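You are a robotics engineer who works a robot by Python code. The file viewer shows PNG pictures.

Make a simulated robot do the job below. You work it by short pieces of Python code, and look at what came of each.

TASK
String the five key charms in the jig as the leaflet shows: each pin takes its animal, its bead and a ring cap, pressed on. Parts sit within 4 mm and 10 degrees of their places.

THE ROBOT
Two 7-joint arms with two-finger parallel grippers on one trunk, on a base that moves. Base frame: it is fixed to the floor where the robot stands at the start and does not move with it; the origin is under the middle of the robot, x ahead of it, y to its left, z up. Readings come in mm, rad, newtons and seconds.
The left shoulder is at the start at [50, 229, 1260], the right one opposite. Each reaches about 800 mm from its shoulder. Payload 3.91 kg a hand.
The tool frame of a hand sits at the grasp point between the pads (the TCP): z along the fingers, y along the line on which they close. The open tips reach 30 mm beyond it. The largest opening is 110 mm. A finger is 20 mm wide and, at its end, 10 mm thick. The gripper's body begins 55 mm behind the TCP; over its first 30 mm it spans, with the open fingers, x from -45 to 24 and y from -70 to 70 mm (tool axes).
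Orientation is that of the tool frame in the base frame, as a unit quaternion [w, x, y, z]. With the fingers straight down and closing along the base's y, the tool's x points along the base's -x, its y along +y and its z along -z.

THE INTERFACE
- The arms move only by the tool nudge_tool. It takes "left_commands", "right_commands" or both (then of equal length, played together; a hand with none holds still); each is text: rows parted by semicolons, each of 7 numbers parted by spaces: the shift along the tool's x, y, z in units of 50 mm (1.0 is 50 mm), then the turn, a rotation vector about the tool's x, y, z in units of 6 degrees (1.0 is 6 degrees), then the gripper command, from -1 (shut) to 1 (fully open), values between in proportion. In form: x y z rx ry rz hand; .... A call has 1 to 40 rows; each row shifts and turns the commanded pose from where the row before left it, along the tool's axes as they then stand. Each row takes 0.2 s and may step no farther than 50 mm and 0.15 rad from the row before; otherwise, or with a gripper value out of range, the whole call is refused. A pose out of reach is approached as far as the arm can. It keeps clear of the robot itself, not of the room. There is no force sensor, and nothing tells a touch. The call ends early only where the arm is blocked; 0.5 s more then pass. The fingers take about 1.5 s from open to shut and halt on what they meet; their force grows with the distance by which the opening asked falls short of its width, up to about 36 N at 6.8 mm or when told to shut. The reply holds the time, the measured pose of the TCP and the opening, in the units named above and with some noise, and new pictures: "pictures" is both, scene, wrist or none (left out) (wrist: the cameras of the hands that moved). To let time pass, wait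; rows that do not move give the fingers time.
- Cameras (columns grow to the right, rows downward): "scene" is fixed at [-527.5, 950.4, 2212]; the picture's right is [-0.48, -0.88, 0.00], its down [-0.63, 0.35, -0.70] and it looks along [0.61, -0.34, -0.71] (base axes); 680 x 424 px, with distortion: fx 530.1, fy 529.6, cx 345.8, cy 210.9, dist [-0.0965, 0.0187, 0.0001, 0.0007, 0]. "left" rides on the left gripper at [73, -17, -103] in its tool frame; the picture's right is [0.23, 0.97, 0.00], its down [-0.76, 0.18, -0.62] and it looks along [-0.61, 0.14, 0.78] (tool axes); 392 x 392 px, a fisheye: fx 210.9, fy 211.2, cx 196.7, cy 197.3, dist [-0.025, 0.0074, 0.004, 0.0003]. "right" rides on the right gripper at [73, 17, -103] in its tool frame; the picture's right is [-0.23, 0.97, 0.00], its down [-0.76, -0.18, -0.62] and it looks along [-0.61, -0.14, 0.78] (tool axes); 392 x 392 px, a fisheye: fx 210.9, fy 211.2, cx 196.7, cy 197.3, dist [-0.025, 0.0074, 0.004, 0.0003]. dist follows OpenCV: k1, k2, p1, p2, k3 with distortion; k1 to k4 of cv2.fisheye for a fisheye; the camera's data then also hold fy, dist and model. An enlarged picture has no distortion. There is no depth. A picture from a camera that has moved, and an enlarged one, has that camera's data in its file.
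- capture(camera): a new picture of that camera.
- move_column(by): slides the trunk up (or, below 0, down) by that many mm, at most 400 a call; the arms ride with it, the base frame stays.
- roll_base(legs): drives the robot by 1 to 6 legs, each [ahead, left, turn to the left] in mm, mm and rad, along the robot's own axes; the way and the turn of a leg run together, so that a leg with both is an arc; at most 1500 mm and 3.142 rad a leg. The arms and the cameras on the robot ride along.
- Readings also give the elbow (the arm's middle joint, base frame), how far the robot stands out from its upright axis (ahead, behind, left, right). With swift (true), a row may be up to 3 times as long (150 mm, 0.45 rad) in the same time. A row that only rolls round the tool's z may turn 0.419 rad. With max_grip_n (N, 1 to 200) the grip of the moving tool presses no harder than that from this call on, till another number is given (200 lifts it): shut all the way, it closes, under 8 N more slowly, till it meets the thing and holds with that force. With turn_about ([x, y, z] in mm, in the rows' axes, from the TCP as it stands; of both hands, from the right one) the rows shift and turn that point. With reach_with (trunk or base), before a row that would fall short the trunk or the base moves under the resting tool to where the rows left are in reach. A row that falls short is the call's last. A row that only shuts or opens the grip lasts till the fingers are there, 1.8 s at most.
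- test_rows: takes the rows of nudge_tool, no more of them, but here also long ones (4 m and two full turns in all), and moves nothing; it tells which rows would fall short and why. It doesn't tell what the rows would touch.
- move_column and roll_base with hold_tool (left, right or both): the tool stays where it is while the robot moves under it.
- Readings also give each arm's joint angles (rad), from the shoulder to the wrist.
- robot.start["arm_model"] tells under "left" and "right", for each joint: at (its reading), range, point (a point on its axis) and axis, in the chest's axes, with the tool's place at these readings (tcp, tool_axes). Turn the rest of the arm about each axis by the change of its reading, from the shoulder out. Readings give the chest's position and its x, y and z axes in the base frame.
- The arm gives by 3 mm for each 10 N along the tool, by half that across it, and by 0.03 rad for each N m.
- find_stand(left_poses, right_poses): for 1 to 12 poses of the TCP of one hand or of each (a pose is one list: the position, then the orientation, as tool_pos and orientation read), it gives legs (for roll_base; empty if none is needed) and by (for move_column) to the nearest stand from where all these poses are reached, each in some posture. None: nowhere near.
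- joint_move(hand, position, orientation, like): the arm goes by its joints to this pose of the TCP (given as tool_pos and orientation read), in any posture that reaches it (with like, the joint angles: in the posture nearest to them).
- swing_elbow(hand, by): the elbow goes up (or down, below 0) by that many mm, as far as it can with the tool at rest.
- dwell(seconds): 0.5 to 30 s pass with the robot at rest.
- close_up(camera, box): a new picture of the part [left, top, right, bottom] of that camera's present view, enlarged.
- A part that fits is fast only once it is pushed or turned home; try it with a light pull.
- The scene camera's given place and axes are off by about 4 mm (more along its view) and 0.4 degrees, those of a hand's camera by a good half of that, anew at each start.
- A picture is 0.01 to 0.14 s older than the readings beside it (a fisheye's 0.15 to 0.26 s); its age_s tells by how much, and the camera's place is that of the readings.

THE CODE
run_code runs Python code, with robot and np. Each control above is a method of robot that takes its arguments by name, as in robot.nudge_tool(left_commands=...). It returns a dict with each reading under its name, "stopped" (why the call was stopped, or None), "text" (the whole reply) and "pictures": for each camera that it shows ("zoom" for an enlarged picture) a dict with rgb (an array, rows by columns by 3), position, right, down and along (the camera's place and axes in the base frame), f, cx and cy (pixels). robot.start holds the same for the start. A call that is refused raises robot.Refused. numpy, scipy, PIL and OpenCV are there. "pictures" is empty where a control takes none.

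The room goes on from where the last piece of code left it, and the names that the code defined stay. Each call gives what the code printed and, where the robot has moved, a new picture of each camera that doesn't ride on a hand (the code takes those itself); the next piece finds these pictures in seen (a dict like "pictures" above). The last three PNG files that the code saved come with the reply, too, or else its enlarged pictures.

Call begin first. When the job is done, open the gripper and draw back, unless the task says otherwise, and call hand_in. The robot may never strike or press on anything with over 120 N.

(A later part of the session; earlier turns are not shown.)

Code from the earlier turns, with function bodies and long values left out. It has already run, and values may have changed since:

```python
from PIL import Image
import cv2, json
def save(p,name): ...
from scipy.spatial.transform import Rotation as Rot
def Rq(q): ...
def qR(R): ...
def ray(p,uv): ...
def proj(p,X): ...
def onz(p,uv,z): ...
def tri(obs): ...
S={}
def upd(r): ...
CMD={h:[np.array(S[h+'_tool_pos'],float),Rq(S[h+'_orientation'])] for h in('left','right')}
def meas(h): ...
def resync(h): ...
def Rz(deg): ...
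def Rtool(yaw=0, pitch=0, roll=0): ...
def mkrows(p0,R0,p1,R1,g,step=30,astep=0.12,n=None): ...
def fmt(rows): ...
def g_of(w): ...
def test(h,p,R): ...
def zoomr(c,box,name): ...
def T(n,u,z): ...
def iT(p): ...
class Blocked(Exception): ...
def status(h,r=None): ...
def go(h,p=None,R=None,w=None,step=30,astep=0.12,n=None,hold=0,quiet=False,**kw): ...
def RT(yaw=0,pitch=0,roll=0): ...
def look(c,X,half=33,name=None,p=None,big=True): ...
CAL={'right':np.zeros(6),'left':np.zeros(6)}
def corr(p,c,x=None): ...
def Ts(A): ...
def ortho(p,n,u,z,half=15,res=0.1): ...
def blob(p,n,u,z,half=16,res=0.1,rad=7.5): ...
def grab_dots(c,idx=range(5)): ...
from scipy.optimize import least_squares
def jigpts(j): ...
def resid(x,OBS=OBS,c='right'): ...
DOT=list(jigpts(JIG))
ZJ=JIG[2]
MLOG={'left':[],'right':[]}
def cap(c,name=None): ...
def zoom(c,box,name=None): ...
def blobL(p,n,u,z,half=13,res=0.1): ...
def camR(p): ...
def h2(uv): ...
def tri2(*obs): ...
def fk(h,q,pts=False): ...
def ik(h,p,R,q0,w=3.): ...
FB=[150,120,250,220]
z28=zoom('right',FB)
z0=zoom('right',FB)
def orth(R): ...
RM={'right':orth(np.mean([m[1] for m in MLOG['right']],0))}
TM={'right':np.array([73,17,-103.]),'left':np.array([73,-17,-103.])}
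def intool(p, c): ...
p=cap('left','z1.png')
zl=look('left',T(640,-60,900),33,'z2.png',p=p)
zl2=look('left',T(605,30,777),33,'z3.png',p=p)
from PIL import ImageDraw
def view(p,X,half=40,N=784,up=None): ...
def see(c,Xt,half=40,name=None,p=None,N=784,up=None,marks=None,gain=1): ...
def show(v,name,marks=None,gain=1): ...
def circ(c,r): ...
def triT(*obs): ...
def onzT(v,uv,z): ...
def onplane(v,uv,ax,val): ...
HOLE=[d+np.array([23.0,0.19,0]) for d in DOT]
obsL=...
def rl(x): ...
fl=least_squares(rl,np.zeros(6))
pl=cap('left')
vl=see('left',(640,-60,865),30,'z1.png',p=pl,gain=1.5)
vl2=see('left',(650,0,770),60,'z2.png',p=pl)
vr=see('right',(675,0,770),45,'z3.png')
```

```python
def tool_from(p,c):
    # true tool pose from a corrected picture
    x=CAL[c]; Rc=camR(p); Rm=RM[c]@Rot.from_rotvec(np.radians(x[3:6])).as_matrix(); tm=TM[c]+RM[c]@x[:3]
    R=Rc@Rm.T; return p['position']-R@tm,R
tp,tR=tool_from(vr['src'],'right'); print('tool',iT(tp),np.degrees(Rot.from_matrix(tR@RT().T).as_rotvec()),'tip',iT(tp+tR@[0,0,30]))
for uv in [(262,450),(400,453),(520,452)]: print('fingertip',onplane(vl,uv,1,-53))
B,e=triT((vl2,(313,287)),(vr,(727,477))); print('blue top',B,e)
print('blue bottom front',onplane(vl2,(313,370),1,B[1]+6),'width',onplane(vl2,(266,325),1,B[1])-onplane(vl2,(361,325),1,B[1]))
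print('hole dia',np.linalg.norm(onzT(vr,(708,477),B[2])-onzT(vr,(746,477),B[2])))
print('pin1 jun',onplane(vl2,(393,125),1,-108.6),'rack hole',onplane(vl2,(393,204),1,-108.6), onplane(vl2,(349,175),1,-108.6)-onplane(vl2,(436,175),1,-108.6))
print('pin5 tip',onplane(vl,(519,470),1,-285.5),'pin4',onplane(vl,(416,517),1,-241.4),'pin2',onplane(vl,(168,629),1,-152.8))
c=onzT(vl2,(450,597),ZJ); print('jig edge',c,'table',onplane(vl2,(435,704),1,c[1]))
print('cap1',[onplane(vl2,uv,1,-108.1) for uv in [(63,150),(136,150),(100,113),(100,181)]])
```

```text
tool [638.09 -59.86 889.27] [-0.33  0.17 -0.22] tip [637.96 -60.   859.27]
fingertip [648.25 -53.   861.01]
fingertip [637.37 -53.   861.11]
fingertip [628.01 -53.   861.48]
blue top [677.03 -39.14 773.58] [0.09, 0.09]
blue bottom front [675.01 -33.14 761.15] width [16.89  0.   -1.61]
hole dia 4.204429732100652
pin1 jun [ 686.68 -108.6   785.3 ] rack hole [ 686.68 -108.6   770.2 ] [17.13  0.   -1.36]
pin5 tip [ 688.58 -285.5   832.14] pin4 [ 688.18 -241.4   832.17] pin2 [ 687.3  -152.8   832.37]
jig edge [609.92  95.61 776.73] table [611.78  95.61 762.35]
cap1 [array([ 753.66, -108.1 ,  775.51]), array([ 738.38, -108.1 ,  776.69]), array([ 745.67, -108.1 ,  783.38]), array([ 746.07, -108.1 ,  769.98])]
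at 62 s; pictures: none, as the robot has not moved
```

```python
TM['right']=np.array([73.9,17.55,-102.])
ZT=760.0
def tipof(c,p=None):
    if p is None: p=cap(c)
    tp,tR=tool_from(p,c); return iT(tp+tR@[0,0,30]),tR
def gotip(h,tip,R=None,**kw):
    R=CMD[h][1] if R is None else R
    return go(h,T(*tip)-R@[0,0,30],R,**kw)
def rel(h,d,**kw): return go(h,CMD[h][0]+T(*d),**kw)
def settle(s=0.5): upd(robot.dwell(seconds=s))
def servo(h,tip,R,tol=0.35,it=3,loc=None,zonly=False):
    for k in range(it+1):
        settle(); t,tR=(loc or tipof)(h); e=np.array(tip)-t; er=Rot.from_matrix(R@tR.T).as_rotvec()
        if (np.abs(e).max()<tol and np.degrees(np.linalg.norm(er))<0.25) or k==it: break
        Rn=Rot.from_rotvec(er).as_matrix()@CMD[h][1]
        go(h,CMD[h][0]+CMD[h][1]@[0,0,30]+T(*e)-Rn@[0,0,30],Rn,quiet=True)
    print('servo',k,'tip',t,'err',-e,'rot',-np.degrees(iT(er)),'elb',iT(S[h+'_elbow']).round())
    return t,tR
PIN=[np.array([685.6+0.6*i,-108.6-44.2*i,784.6]) for i in range(5)]
gotip('right',(685.6,-108.6,850),RT(0),w=30)
servo('right',(685.6,-108.6,845),RT(0))
gotip_=None
rel('right',(0,0,-45),step=15); settle(); print(tipof('right')[0])
v=see('right',PIN[0]+[0,0,10],35,'z1.png',marks=[PIN[0],circ(PIN[0]-[0,0,5],8),PIN[0]+[0,0,47]])
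vl=see('left',PIN[0]+[0,0,10],35,'z2.png',marks=[PIN[0]])
```

```text
right t=62.7 T-pos [ 686.03 -109.43  882.6 ] err [ 0.43 -0.83  2.6 ] rot [-0.26  0.2  -0.17] w 30.0 elb [ 437. -263. 1126.] stop None
servo 3 tip [ 685.65 -107.96  844.49] err [ 0.05  0.64 -0.51] rot [ 0.13 -0.03  0.27] elb [ 434. -264. 1120.]
right t=67.3 T-pos [ 685.87 -111.46  828.  ] err [-0.6  -3.39 -0.88] rot [-0.19  0.33 -0.11] w 30.0 elb [ 442. -260. 1110.] stop None
[ 685.96 -111.14  800.23]
at 68 s; pictures: scene, z1.png, z2.png
```

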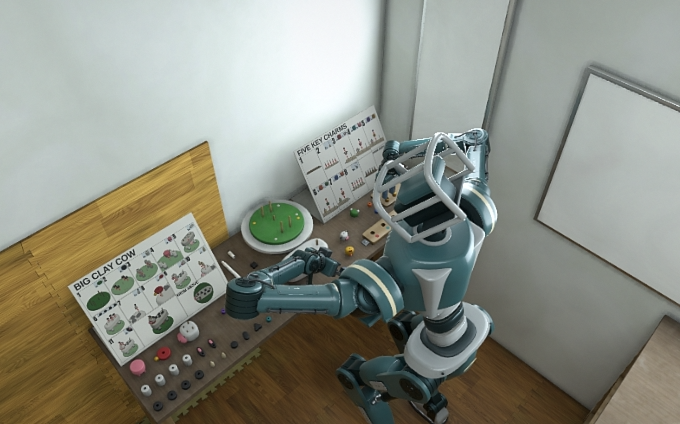

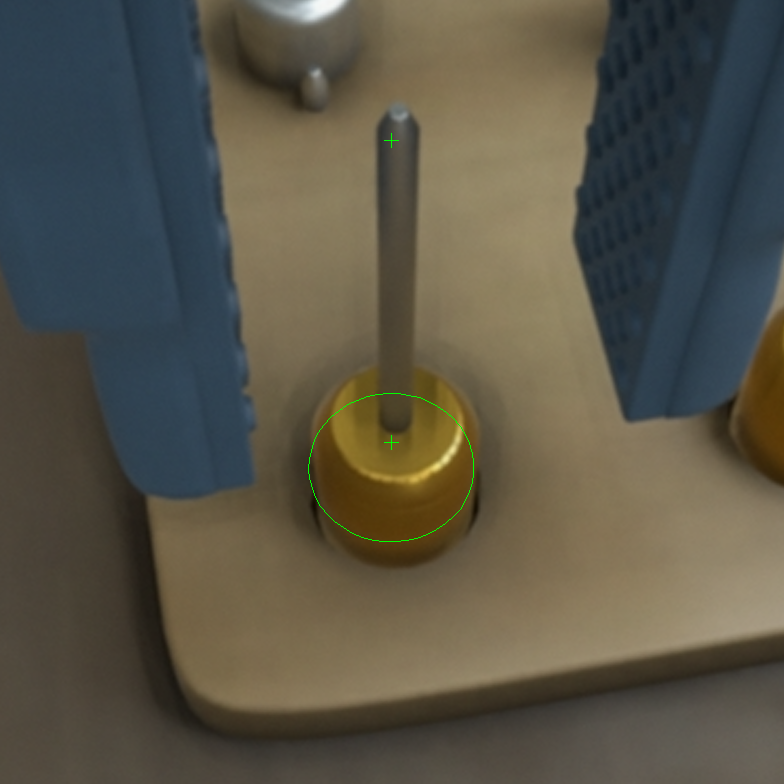

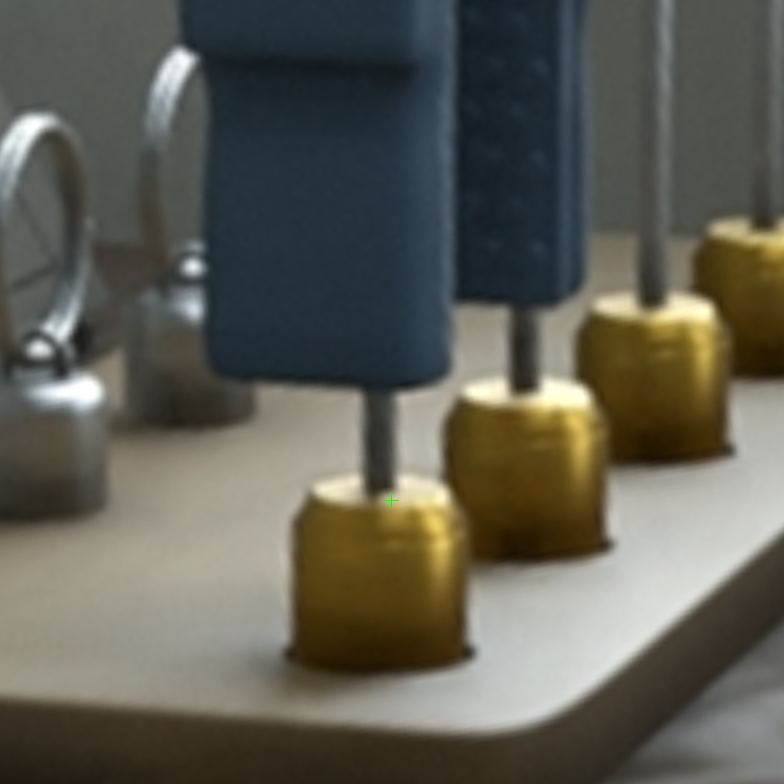

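```python
rel('right',(0,0,55),step=20,quiet=True)
def locfix(c,idx=None,p=None,holes=False):
    # world correction of the camera's place from the nearest dots
    if p is None: p=cap(c)
    tip,_=tipof(c,p)
    if idx is None: idx=np.argsort([abs(d[1]-tip[1]-10) for d in DOT])[:3]
    ob=[]
    for i in idx:
        d=DOT[i]; uv=proj(p,T(*d))[0]
        if np.hypot(uv[0]-196,uv[1]-197)>175 or uv[1]>215 or uv[1]<25: continue
        z=look(c,T(*d),33,p=p); b=blob(z,*d)
        if b is None or b[2]>1.06 or not 13<b[1]<15: continue
        ob.append((d,b[0],b[1]))
    o=iT(p['position'])
    def f(x):
        out=[]
        for d,b,dia in ob:
            r=b-o; r/=np.linalg.norm(r); v=d-o-x; out+=list((v-r*(v@r))/0.1)
        return np.r_[out,x/0.7]
    s=least_squares(f,np.zeros(3))
    return s.x,len(ob),p
def tipj(c):
    x,n,p=locfix(c); t,R=tipof(c,p); return t+x,R
gotip('right',(615,-56,830),RT(0))
def cmdtip(h): return iT(CMD[h][0]+CMD[h][1]@[0,0,30])
for d in [(0,0,0),(0,0,-10),(0,0,-5),(0,0,-5),(0,0,-5),(0,1,0),(0,1,0),(0,1,0),(0,-1,0),(0,-1,0),(0,-1,0),(0,0,-5),(1,0,0),(1,0,0),(-1,0,0),(-1,0,0),(0,0,-5),(0,0,5),(0,0,5),(0,0,20)]:
    rel('right',d,quiet=True); settle(); x,n,p=locfix('right'); t,R=tipof('right',p); tp,tR=meas('right')
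    print(d,'true-cmd',t+x-cmdtip('right'),'camread-true',-x,'toolread-true',iT(tp+tR@[0,0,30])-t-x,n,'rot',np.degrees(iT(Rot.from_matrix(R@CMD['right'][1].T).as_rotvec())),iT(S['right_elbow']).round())
```

```text
right t=70.1 T-pos [615.18 -57.16 858.8 ] err [ 0.18 -1.16 -1.2 ] rot [-0.36  0.07 -0.17] w 30.0 elb [ 419. -273. 1115.] stop None
(0, 0, 0) true-cmd [ 0.48  0.44 -0.91] camread-true [-0.01 -0.69  0.3 ] toolread-true [-0.28 -1.91 -0.29] 3 rot [-0.28  0.15 -0.19] [ 419. -273. 1115.]
(0, 0, -10) true-cmd [-1.34  0.74 -0.37] camread-true [ 1.05 -1.18  0.12] toolread-true [-0.08 -0.82  0.17] 3 rot [-0.24  0.18 -0.17] [ 420. -273. 1113.]
(0, 0, -5) true-cmd [-1.21  0.88 -0.07] camread-true [1.   0.52 0.87] toolread-true [ 0.74 -0.91 -0.13] 3 rot [-0.29  0.07 -0.3 ] [ 422. -274. 1113.]
(0, 0, -5) true-cmd [-0.83  0.3  -0.89] camread-true [1.19 0.17 0.66] toolread-true [ 0.05 -1.07 -1.01] 3 rot [-0.31  0.25 -0.2 ] [ 424. -270. 1112.]
(0, 0, -5) true-cmd [-0.07  0.97  0.04] camread-true [ 0.34 -1.13  1.44] toolread-true [ 0.42 -1.03 -0.04] 3 rot [-0.27  0.16 -0.18] [ 426. -270. 1109.]
(0, 1, 0) true-cmd [-0.11  1.42 -0.19] camread-true [ 1.77 -0.29 -0.34] toolread-true [-0.14 -1.68 -0.01] 3 rot [-0.27  0.24 -0.24] [ 421. -271. 1109.]
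(0, 1, 0) true-cmd [-0.93  1.11  0.04] camread-true [-0.15  0.16  0.97] toolread-true [-0.   -0.72 -1.04] 3 rot [-0.2   0.2  -0.19] [ 421. -271. 1109.]
(0, 1, 0) true-cmd [-1.59  0.88 -0.12] camread-true [ 1.62 -0.73  0.42] toolread-true [ 0.77 -1.84 -0.38] 3 rot [-0.32  0.23 -0.21] [ 421. -271. 1109.]
(0, -1, 0) true-cmd [-0.96  1.07 -0.02] camread-true [ 0.26 -0.78  0.4 ] toolread-true [ 0.17 -1.66 -0.08] 3 rot [-0.17  0.13 -0.15] [ 421. -271. 1109.]
(0, -1, 0) true-cmd [-0.92  0.56 -0.05] camread-true [ 0.76 -0.66  0.88] toolread-true [ 0.56 -1.4  -1.74] 3 rot [-0.23  0.19 -0.23] [ 424. -270. 1109.]
(0, -1, 0) true-cmd [-0.79  0.15 -0.24] camread-true [ 0.38  0.35 -0.07] toolread-true [-0.06 -2.45 -0.06] 3 rot [-0.27  0.31 -0.24] [ 421. -270. 1110.]
(0, 0, -5) true-cmd [-0.84  0.26 -0.28] camread-true [0.26 0.17 0.56] toolread-true [ 0.48 -0.63 -0.72] 3 rot [-0.24  0.23 -0.26] [ 427. -268. 1105.]
(1, 0, 0) true-cmd [-0.46  0.38 -0.16] camread-true [0.67 0.67 1.03] toolread-true [ 0.4  -0.18 -0.44] 3 rot [-0.27  0.17 -0.17] [ 422. -270. 1106.]
(1, 0, 0) true-cmd [-0.79  1.    0.9 ] camread-true [-0.15  0.48  0.19] toolread-true [ 0.42 -1.31 -0.5 ] 3 rot [-0.2   0.13 -0.25] [ 426. -269. 1104.]
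(-1, 0, 0) true-cmd [-0.48  0.29  0.78] camread-true [0.05 0.3  0.68] toolread-true [-0.51  0.08  0.12] 3 rot [-0.25  0.25 -0.26] [ 422. -268. 1108.]
(-1, 0, 0) true-cmd [-0.22  1.07  0.81] camread-true [-0.54  0.82  0.64] toolread-true [ 0.09 -0.99 -1.01] 3 rot [-0.32  0.19 -0.25] [ 422. -268. 1108.]
(0, 0, -5) true-cmd [-0.42  1.26  0.15] camread-true [ 0.27 -0.56  0.05] toolread-true [-0.74 -1.51 -0.15] 3 rot [-0.29  0.23 -0.12] [ 428. -270. 1104.]
(0, 0, 5) true-cmd [-0.79  0.69  0.92] camread-true [ 0.25  0.58 -0.18] toolread-true [-0.22 -0.97 -1.62] 3 rot [-0.28  0.19 -0.18] [ 423. -270. 1109.]
(0, 0, 5) true-cmd [-0.77  0.54  0.08] camread-true [ 0.16 -0.77  0.83] toolread-true [ 0.26 -2.01 -0.98] 3 rot [-0.21  0.2  -0.26] [ 424. -272. 1108.]
(0, 0, 20) true-cmd [-0.28  0.15 -0.5 ] camread-true [ 1.04 -0.11  0.73] toolread-true [-0.   -1.57 -0.7 ] 3 rot [-0.26  0.2  -0.16] [ 422. -274. 1114.]
at 90 s; pictures: scene, 350_zoom.png, 351_zoom.png, 352_zoom.png
```

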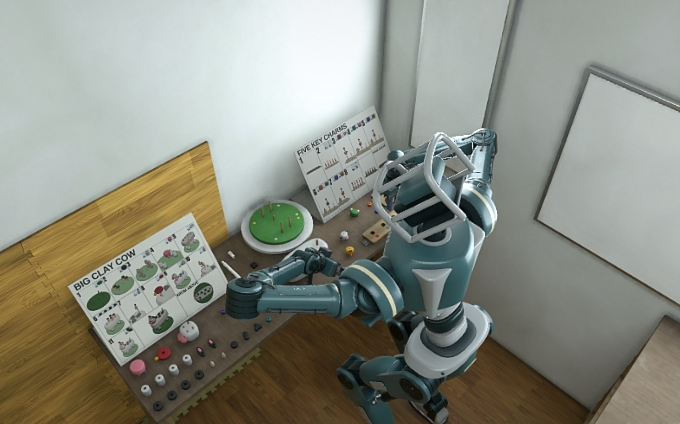

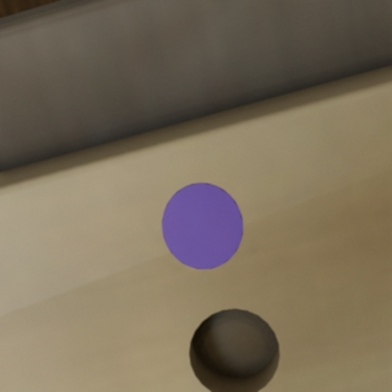

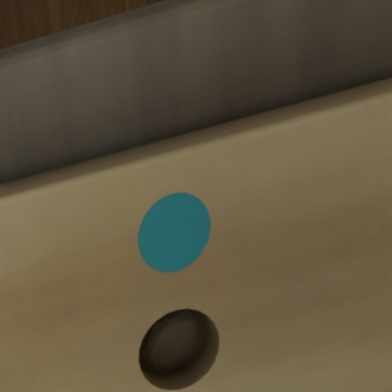

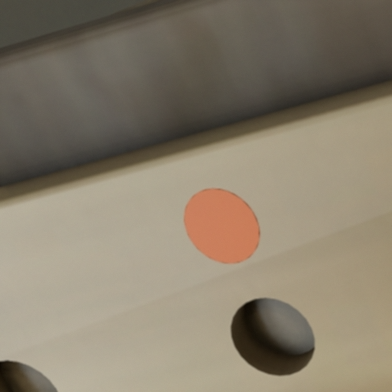

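```python
TB={'right':np.array([-0.15,-1.25,0.45]),'left':np.zeros(3)}
def tipest(c):
    t,R=tipof(c); tp,tR=meas(c)
    t2=iT(tp+R@(np.array([0,0,30])-TB[c]))
    return (t+t2)/2,R
def align(h,tip,R=None,tol=0.7,it=2,loc=None,gain=0.85,rot=True):
    for k in range(it+1):
        settle(); t,tR=(loc or tipest)(h); e=np.array(tip)-t
        er=Rot.from_matrix(R@tR.T).as_rotvec() if R is not None else np.zeros(3)
        if (np.abs(e).max()<tol and np.degrees(np.linalg.norm(er))<0.3) or k==it: break
        Rn=Rot.from_rotvec(er*gain).as_matrix()@CMD[h][1]
        go(h,CMD[h][0]+CMD[h][1]@[0,0,30]+T(*e)*gain-Rn@[0,0,30],Rn,quiet=True)
    print('align',k,'tip',t,'err',-e,'rot',-np.degrees(iT(er)),'elb',iT(S[h+'_elbow']).round())
    return t,tR
def duo(Xt,half=30,name='z1.png',marks=None,N=600,halfl=None,gl=1.2):
    global vr,vl
    vr=see('right',Xt,half,N=N); vl=see('left',Xt,halfl or half,N=N)
    im=Image.new('RGB',(2*N,N)); im.paste(show(vr,None,marks),(0,0)); im.paste(show(vl,None,marks,gl),(N,0)); im.save(name)
    return vr,vl
PIN=[np.array([686.4+0.55*i,-108.8-44.2*i,785.]) for i in range(5)]
def pin_approach(i):
    P=PIN[i]
    t=cmdtip('right'); 
    if t[2]<855: rel('right',(0,0,855-t[2]),quiet=True)
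    gotip('right',(P[0],P[1],855),RT(0),w=30,quiet=True)
    rel('right',(0,0,-55),step=8,quiet=True); align('right',(P[0],P[1],800),RT(0))
    rel('right',(0,0,-25),step=5,quiet=True); align('right',(P[0],P[1],775),RT(0))
pin_approach(0)
duo(PIN[0],25,marks=[PIN[0]]);
```

```text
align 2 tip [ 687.53 -107.8   799.3 ] err [ 1.13  1.   -0.7 ] rot [ 0.09 -0.14 -0.16] elb [ 443. -258. 1109.]
align 2 tip [ 687.48 -109.36  774.81] err [ 1.08 -0.56 -0.19] rot [0.32 0.03 0.2 ] elb [ 448. -257. 1097.]
at 101 s; pictures: scene, z1.png
```

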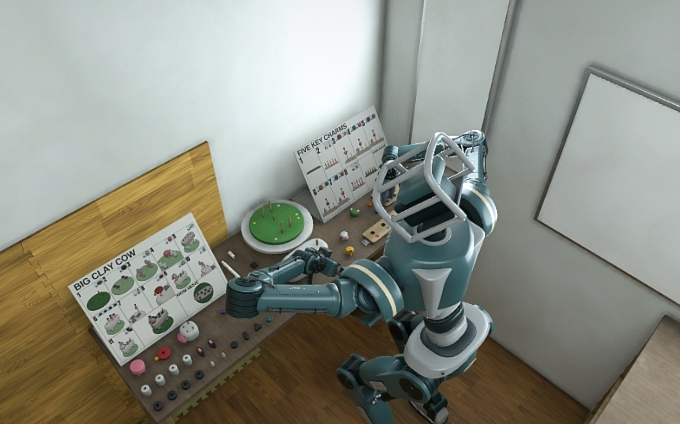

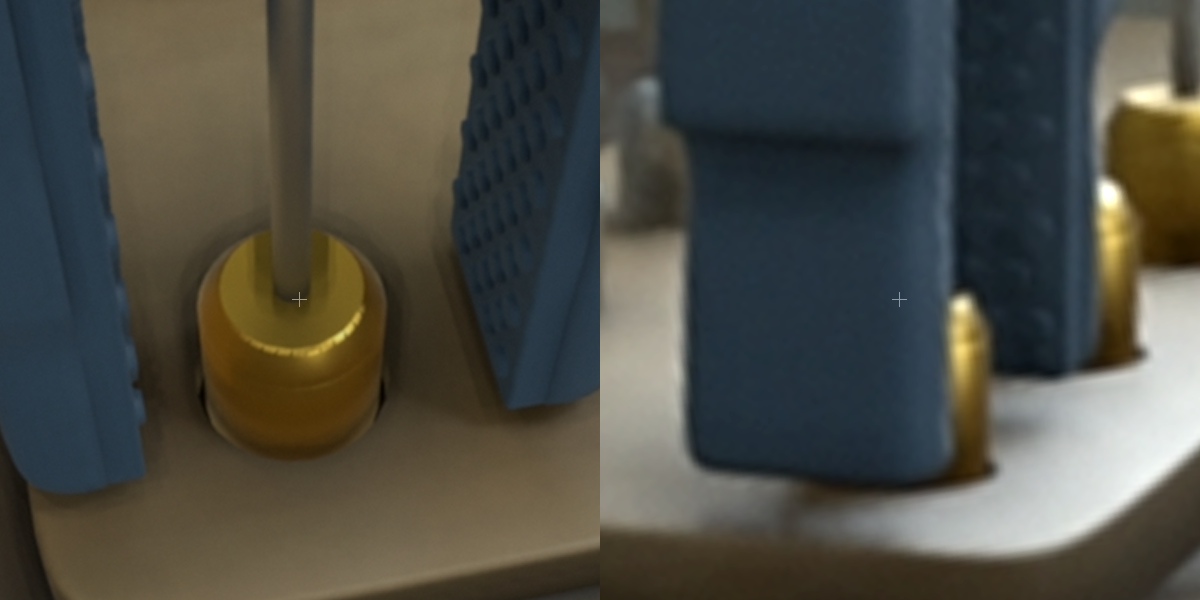

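```python
def toolpt(v,uv,zt,c='right'):
    tp,tR=tool_from(v['src'],c); o,d=ray(v,uv); o=tR.T@(o-tp); d=tR.T@d
    return o+d*(zt-o[2])/d[2]
j=toolpt(vr,(291,287),20); print(j)
rel('right',(-j[0]*0.5,j[1]*0.9,0),quiet=True)
go('right',w=0,max_grip_n=20); settle(); print(S['right_gripper_width'])
duo(PIN[0],25,'z1.png',marks=[PIN[0]])
rel('right',(0,0,16),step=3); settle()
duo(PIN[0]+[0,0,22],45,'z2.png');
```

```text
[ 0.05  1.22 20.  ]
right t=102.1 T-pos [ 687.26 -110.19  803.9 ] err [ 0.63 -1.39 -0.43] rot [-0.21 -0.01 -0.43] w 14.4 elb [ 446. -258. 1099.] stop None
14.4
right t=104.2 T-pos [ 686.16 -110.4   820.3 ] err [-0.47 -1.6  -0.03] rot [-0.21 -0.01 -0.54] w 14.4 elb [ 443. -260. 1103.] stop None
at 105 s; pictures: scene, z1.png, z2.png
```

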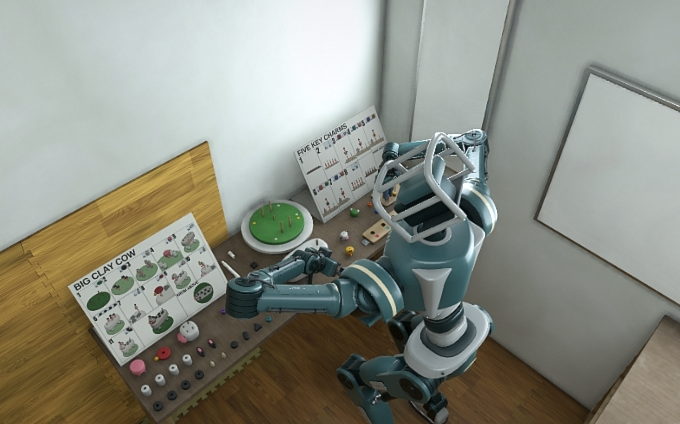

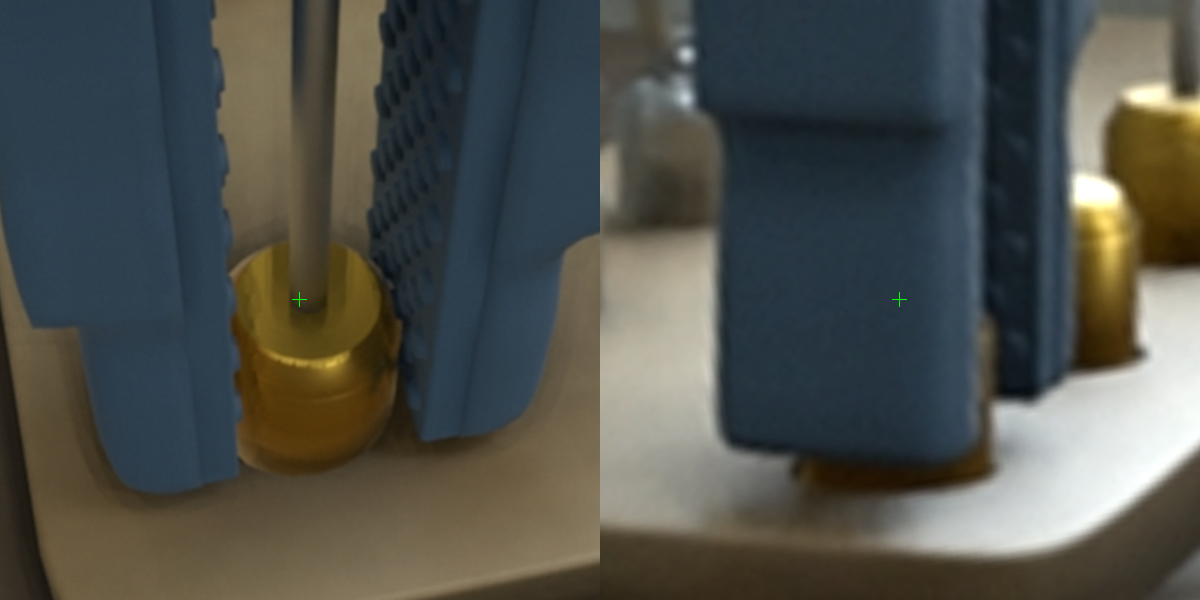

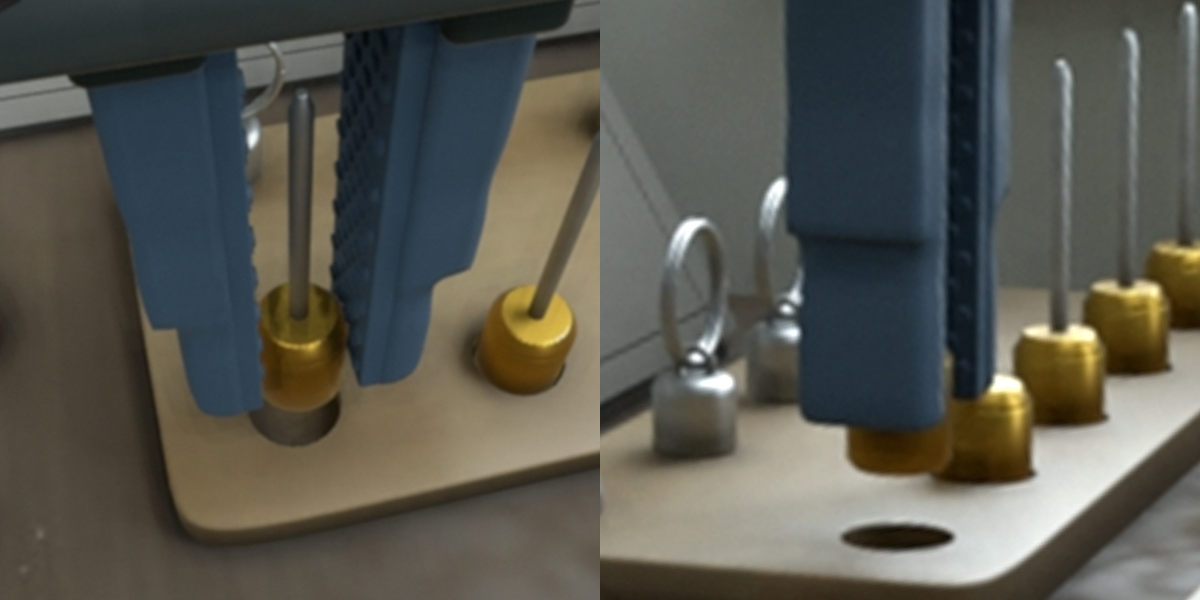

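```python
print('jun',toolpt(vr,(298,314),20),'tip',toolpt(vr,(301,93),-27))
print('bottom',onplane(vl,(301,462),1,-109),'rack hole',onplane(vl,(298,537),1,-109),tipest('right')[0])
def locfix(c,idx=None,p=None):
    # 6-dof fix of the camera from the nearest dots (with priors from the reading)
    if p is None: p=cap(c)
    tip,_=tipof(c,p)
    if idx is None: idx=np.argsort([abs(d[1]-tip[1]-10) for d in DOT])[:3]
    ob=[]
    for i in idx:
        d=DOT[i]; uv=proj(p,T(*d))[0]
        if np.hypot(uv[0]-196,uv[1]-197)>175 or uv[1]>215 or uv[1]<25: continue
        z=look(c,T(*d),33,p=p); b=blob(z,*d)
        if b is None or b[2]>1.06 or not 13<b[1]<15: continue
        ob.append((d,b[0],b[1]))
    o=iT(p['position'])
    def f(x):
        out=[]
        for d,b,dia in ob:
            r=b-o; r/=np.linalg.norm(r); v=d-o-x; out+=list((v-r*(v@r))/0.1)
        return np.r_[out,x/0.7]
    s=least_squares(f,np.zeros(3))
    return s.x,len(ob),p
def held(off):
    # locator of a point fixed in the tool frame, by the dots
    def loc(c):
        x,n,p=locfix(c); tp,tR=tool_from(p,c)
        if n<2: print('only',n,'dots')
        return iT(tp+tR@np.array(off))+x,tR
    return loc
rel('right',(0,0,65),step=15,quiet=True)
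H=HOLE[0]
gotip('right',(H[0],H[1],855),RT(0),quiet=True)
rel('right',(0,0,-55),step=8,quiet=True)
settle(); duo((H[0],H[1],800),45,'z1.png');
```

```text
jun [ 0.24 -0.07 20.  ] tip [ -0.04  -0.5  -27.  ]
bottom [ 686.23 -109.    781.94] rack hole [ 686.71 -109.    770.22] [ 687.23 -109.05  790.64]
at 110 s; pictures: scene, z1.png
```

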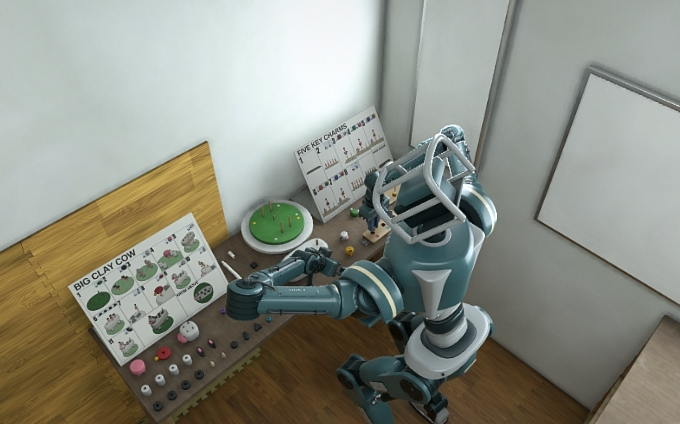

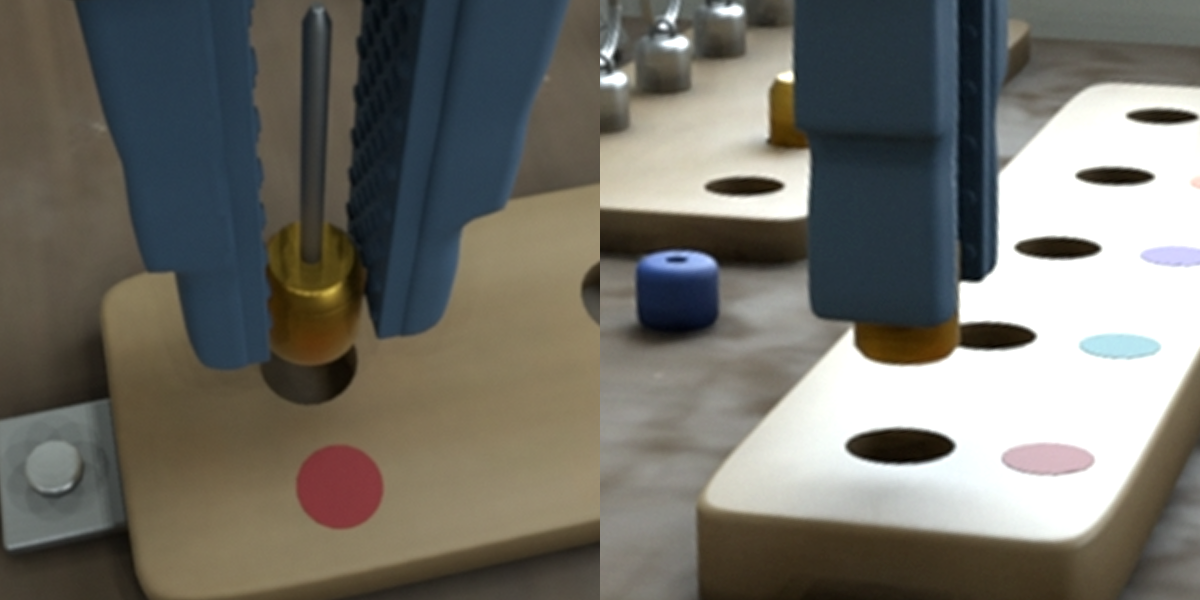

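```python
PO=[0.25,0.0,39.2]
align('right',(H[0],H[1],ZJ+10),RT(0),loc=held(PO),tol=0.4,it=2)
rel('right',(0,0,-8),step=3,quiet=True)
align('right',(H[0],H[1],ZJ+2),RT(0),loc=held(PO),tol=0.3,it=4)
duo((H[0],H[1],ZJ+4),18,'z1.png');
```

```text
align 2 tip [604.91  59.44 787.3 ] err [-0.27 -0.37  0.57] rot [-0.   -0.23  0.1 ] elb [ 503. -207. 1114.]
align 4 tip [605.48  59.86 779.31] err [0.29 0.05 0.58] rot [-0.04 -0.07  0.12] elb [ 507. -205. 1112.]
at 118 s; pictures: scene, z1.png
```

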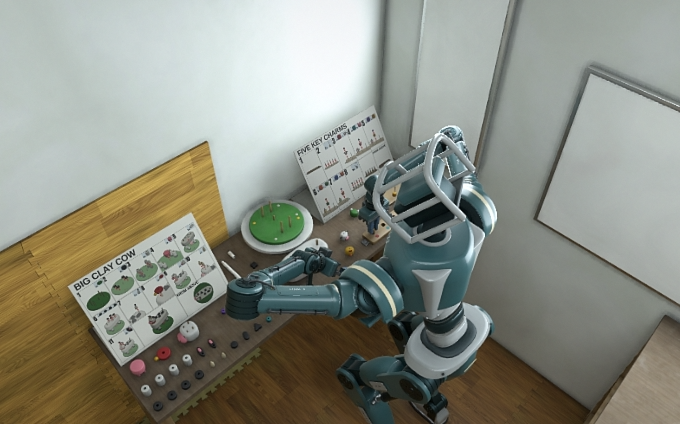

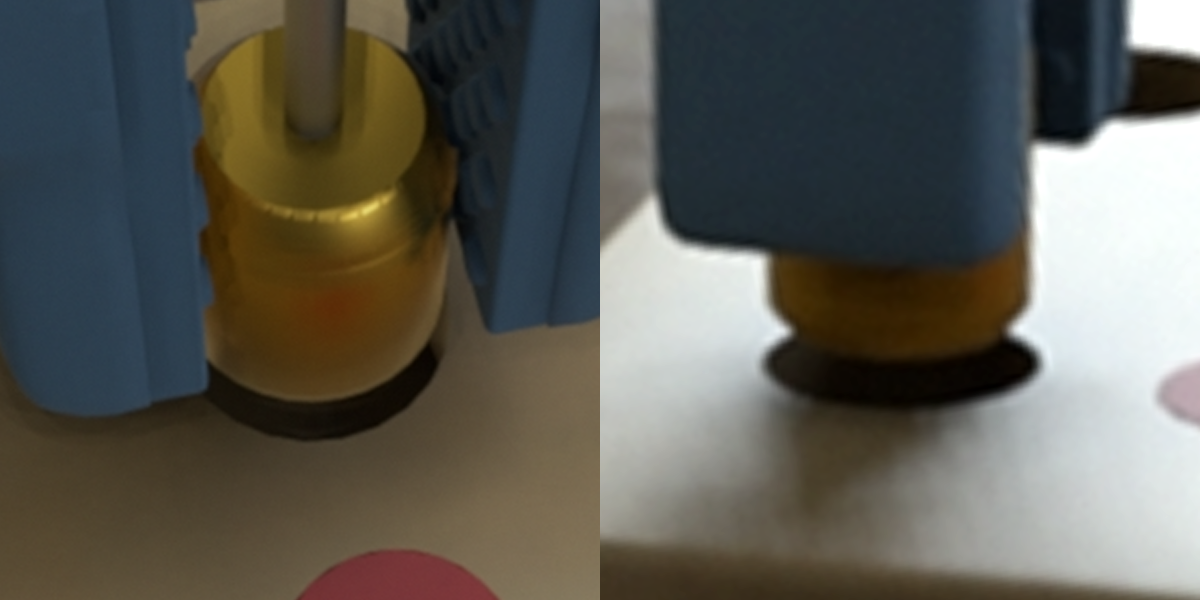

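```python
def descend(off,total,dz=2.5,lim=1.5):
    loc=held(off); t0,_=loc('right'); c0=cmdtip('right'); n=int(np.ceil(total/dz))
    for k in range(n):
        rel('right',(0,0,-total/n),step=1.5,quiet=True); settle(); t,R=loc('right'); lag=(t-t0)-(cmdtip('right')-c0)
        print('  at',t,'lag',lag)
        if lag[2]>lim: print('  resisting'); return False
    return True
descend(PO,10)
duo((H[0],H[1],ZJ+4),18,'z1.png');
```

```text
at [605.59  59.79 777.14] lag [ 0.11 -0.07  0.33]
  at [605.06  60.28 774.1 ] lag [-0.42  0.42 -0.21]
  at [605.    60.22 771.46] lag [-0.47  0.36 -0.35]
  at [605.69  60.27 768.97] lag [ 0.21  0.41 -0.35]
at 122 s; pictures: scene, z1.png
```

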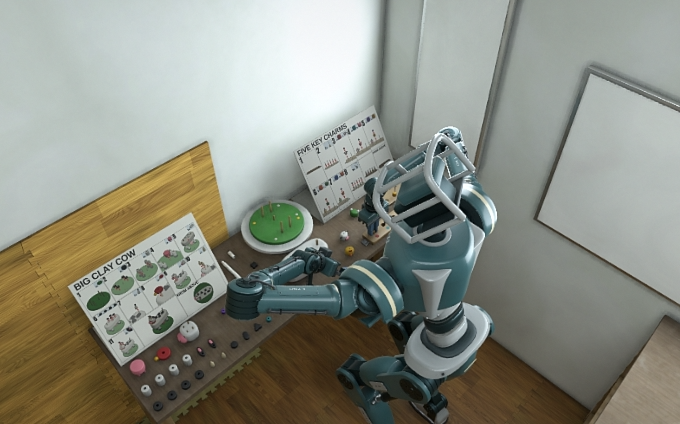

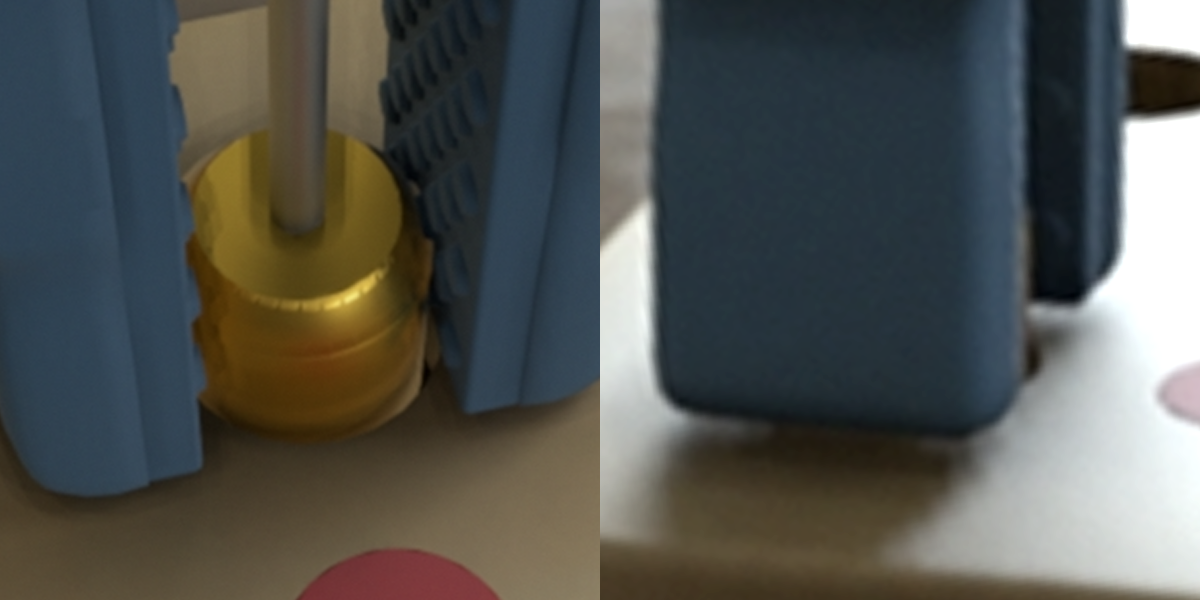

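```python
go('right',w=28,quiet=True); settle()
rel('right',(0,0,22),step=5,quiet=True); settle()
duo((H[0],H[1],ZJ+12),22,'z1.png',marks=[(H[0],H[1],ZJ+10)]);
```

```text
at 125 s; pictures: scene, z1.png
```

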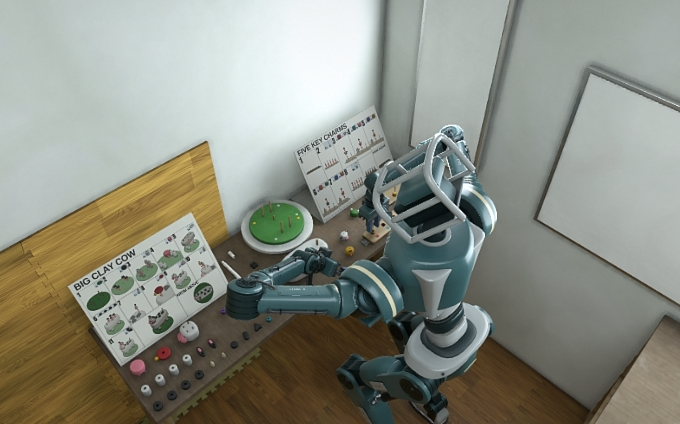

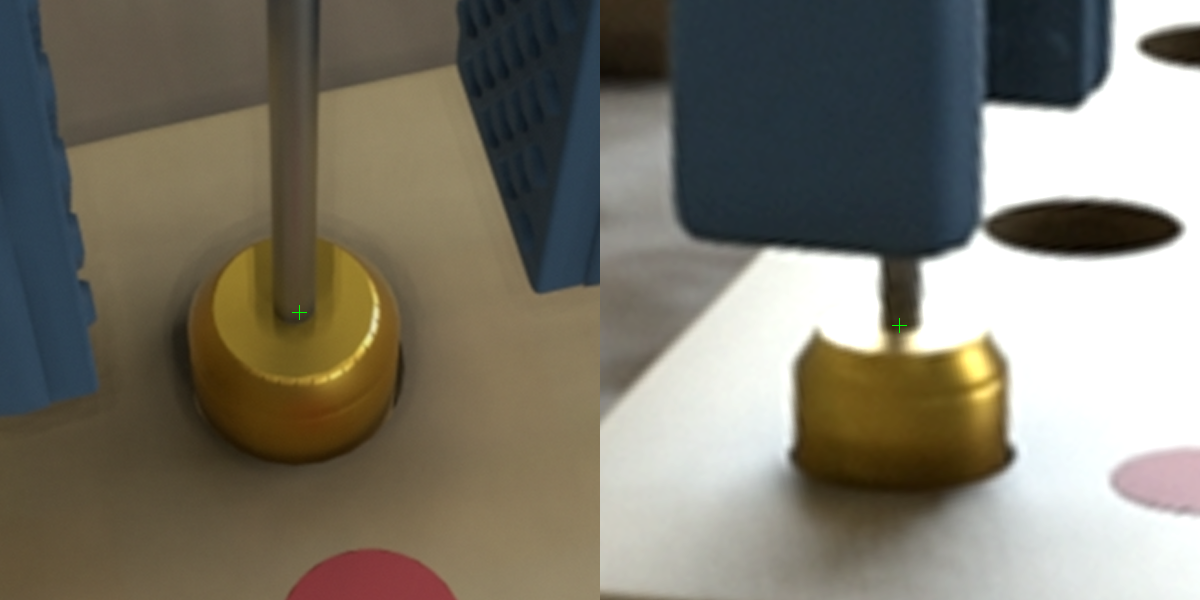

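```python
TIP=[0,0,30]
align('right',(H[0],H[1],795),RT(0),loc=held(TIP),tol=0.5,it=2)
go('right',w=6.5,quiet=True); settle()
descend(TIP,14,dz=2,lim=4)
duo((H[0],H[1],ZJ+12),22,'z1.png',marks=[(H[0],H[1],ZJ+10)]);
rel('right',(0,0,16),step=4,quiet=True); go('right',w=28,quiet=True); settle()
duo((H[0],H[1],ZJ+12),22,'z2.png',marks=[(H[0],H[1],ZJ+10)]);
```

```text
align 2 tip [606.12  59.8  794.19] err [ 0.93 -0.   -0.81] rot [ 0.06  0.34 -0.01] elb [ 508. -205. 1113.]
  at [605.51  59.72 792.95] lag [-0.83 -0.45  0.62]
  at [605.41  59.74 792.07] lag [-0.94 -0.43  1.74]
  at [605.45  59.72 790.01] lag [-0.9  -0.46  1.68]
  at [606.02  59.16 787.13] lag [-0.33 -1.01  0.8 ]
  at [606.38  59.99 786.67] lag [ 0.03 -0.18  2.35]
  at [606.16  59.92 786.68] lag [-0.19 -0.25  4.36]
  resisting
at 139 s; pictures: scene, z1.png, z2.png
```

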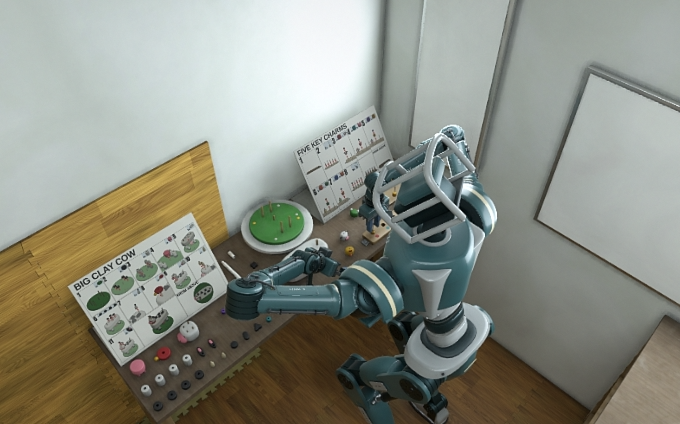

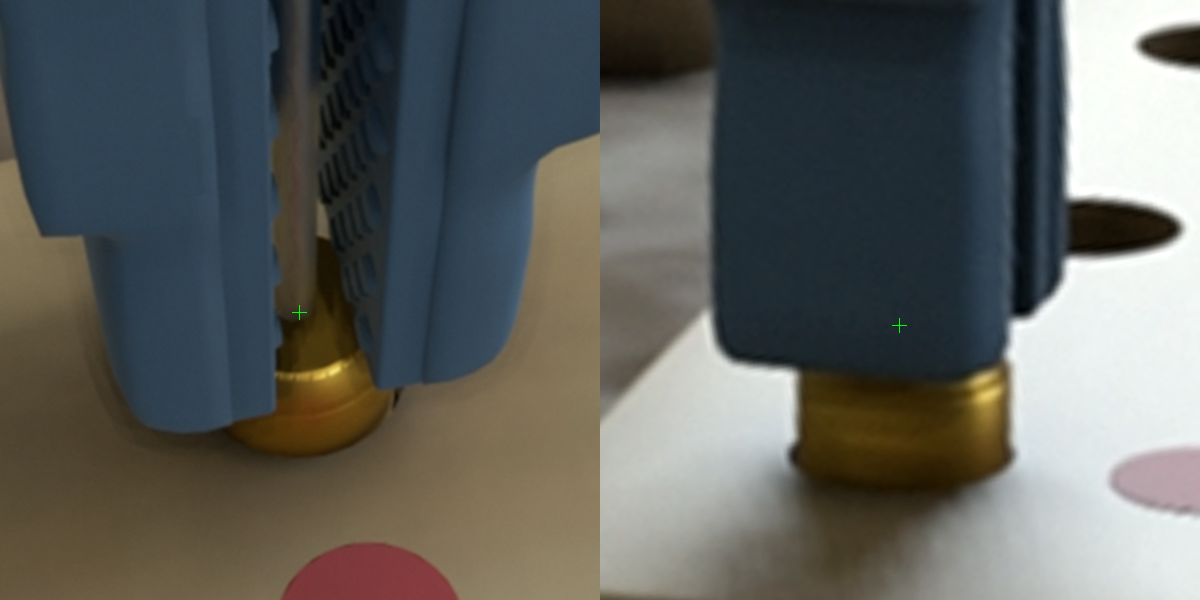

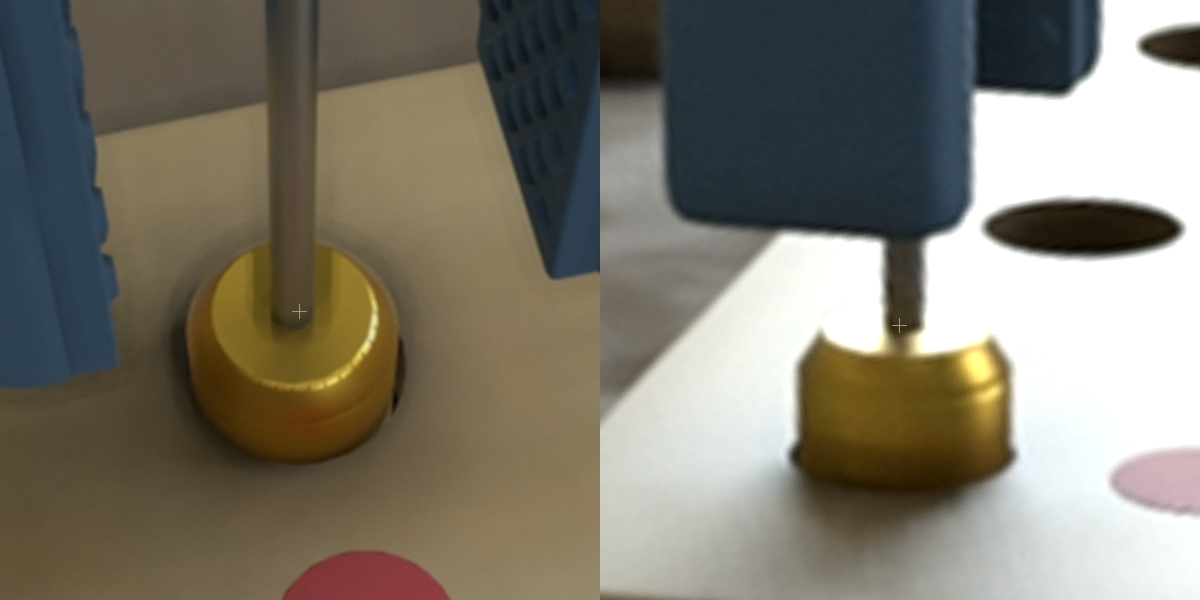

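```python
rel('right',(0,0,55),step=8,quiet=True)
zs=zoom('scene',[395,125,455,165],'z2.png')
pin_approach(1)
duo(PIN[1],25,'z1.png',marks=[PIN[1]]);
vb=see('left',(780,-370,860),70,'z3.png',N=500)
```

```text
align 1 tip [ 687.63 -152.75  800.34] err [0.68 0.25 0.34] rot [0.15 0.18 0.19] elb [ 424. -269. 1107.]
align 2 tip [ 686.5  -154.01  774.56] err [-0.45 -1.01 -0.44] rot [-0.24 -0.31  0.13] elb [ 428. -267. 1095.]
at 150 s; pictures: scene, z2.png, z1.png, z3.png
```

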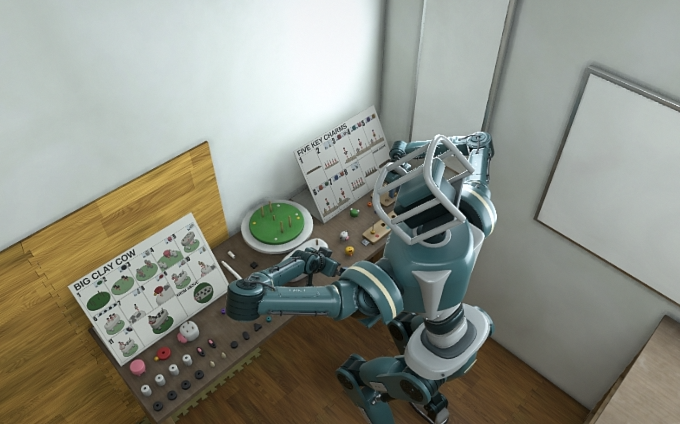

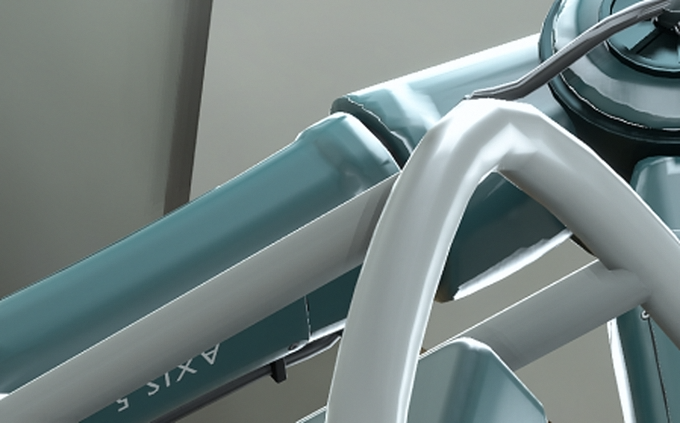

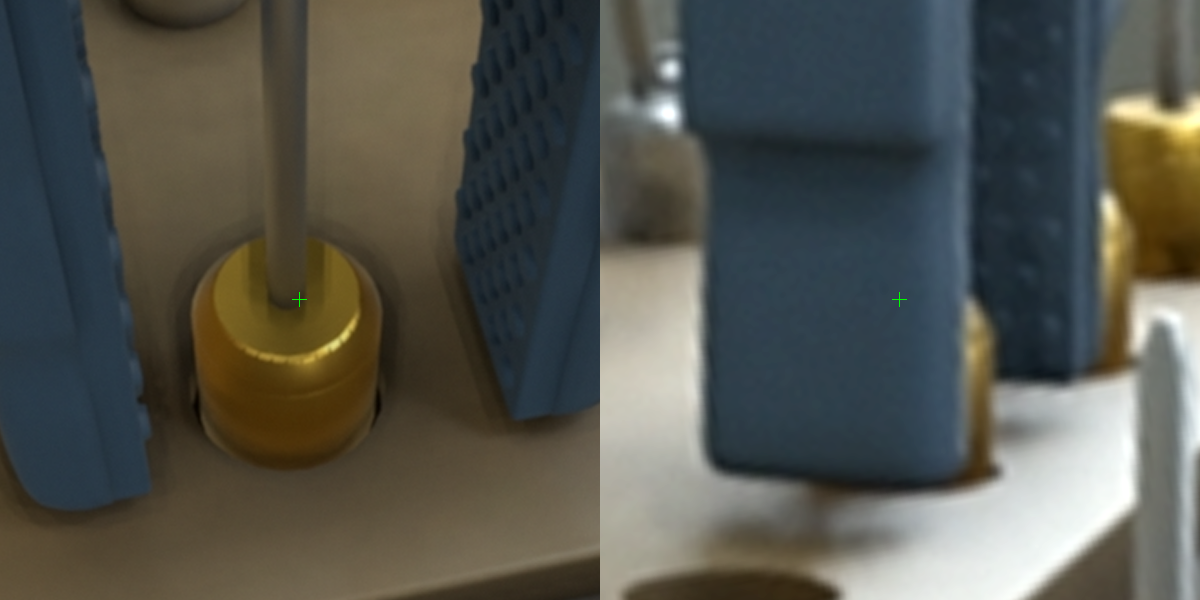

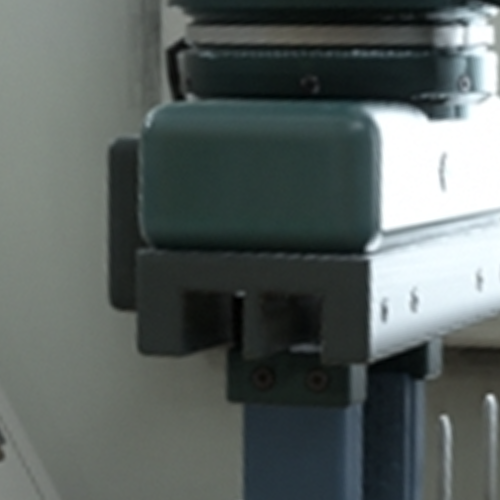

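```python
print('board corner',triT((robot.start['pictures']['scene'],(410,146)),(corr(zl['raw'],'left'),h2((641,275)))))
def pin_take(i,uv):
    global H
    j=toolpt(vr,uv,20); print('jun in tool',j)
    d=CMD['right'][1]@np.array([j[0]*0.6,j[1]*0.9,0])
    go('right',CMD['right'][0]+d,quiet=True)
    go('right',w=0,max_grip_n=20,quiet=True); settle(); print('w',S['right_gripper_width'])
    assert 13<S['right_gripper_width']<16.5
    rel('right',(0,0,15),step=3,quiet=True); rel('right',(0,0,72),step=12,quiet=True)
    H=HOLE[i]
    t=cmdtip('right'); gotip('right',(H[0],min(t[1]+40,H[1]),862),quiet=True)
    gotip('right',(H[0],H[1],862),RT(0),quiet=True)
    rel('right',(0,0,-64),step=8,quiet=True); settle()
    t,_=tipest('right')
    return duo((H[0],H[1],t[2]+18),42,'z1.png')
pin_take(1,(287,295));
```

```text
board corner (array([ 792.4 , -343.24,  836.51]), [4.19, 4.19])
jun in tool [-0.57  1.79 20.  ]
w 14.7
at 160 s; pictures: scene, z1.png
```

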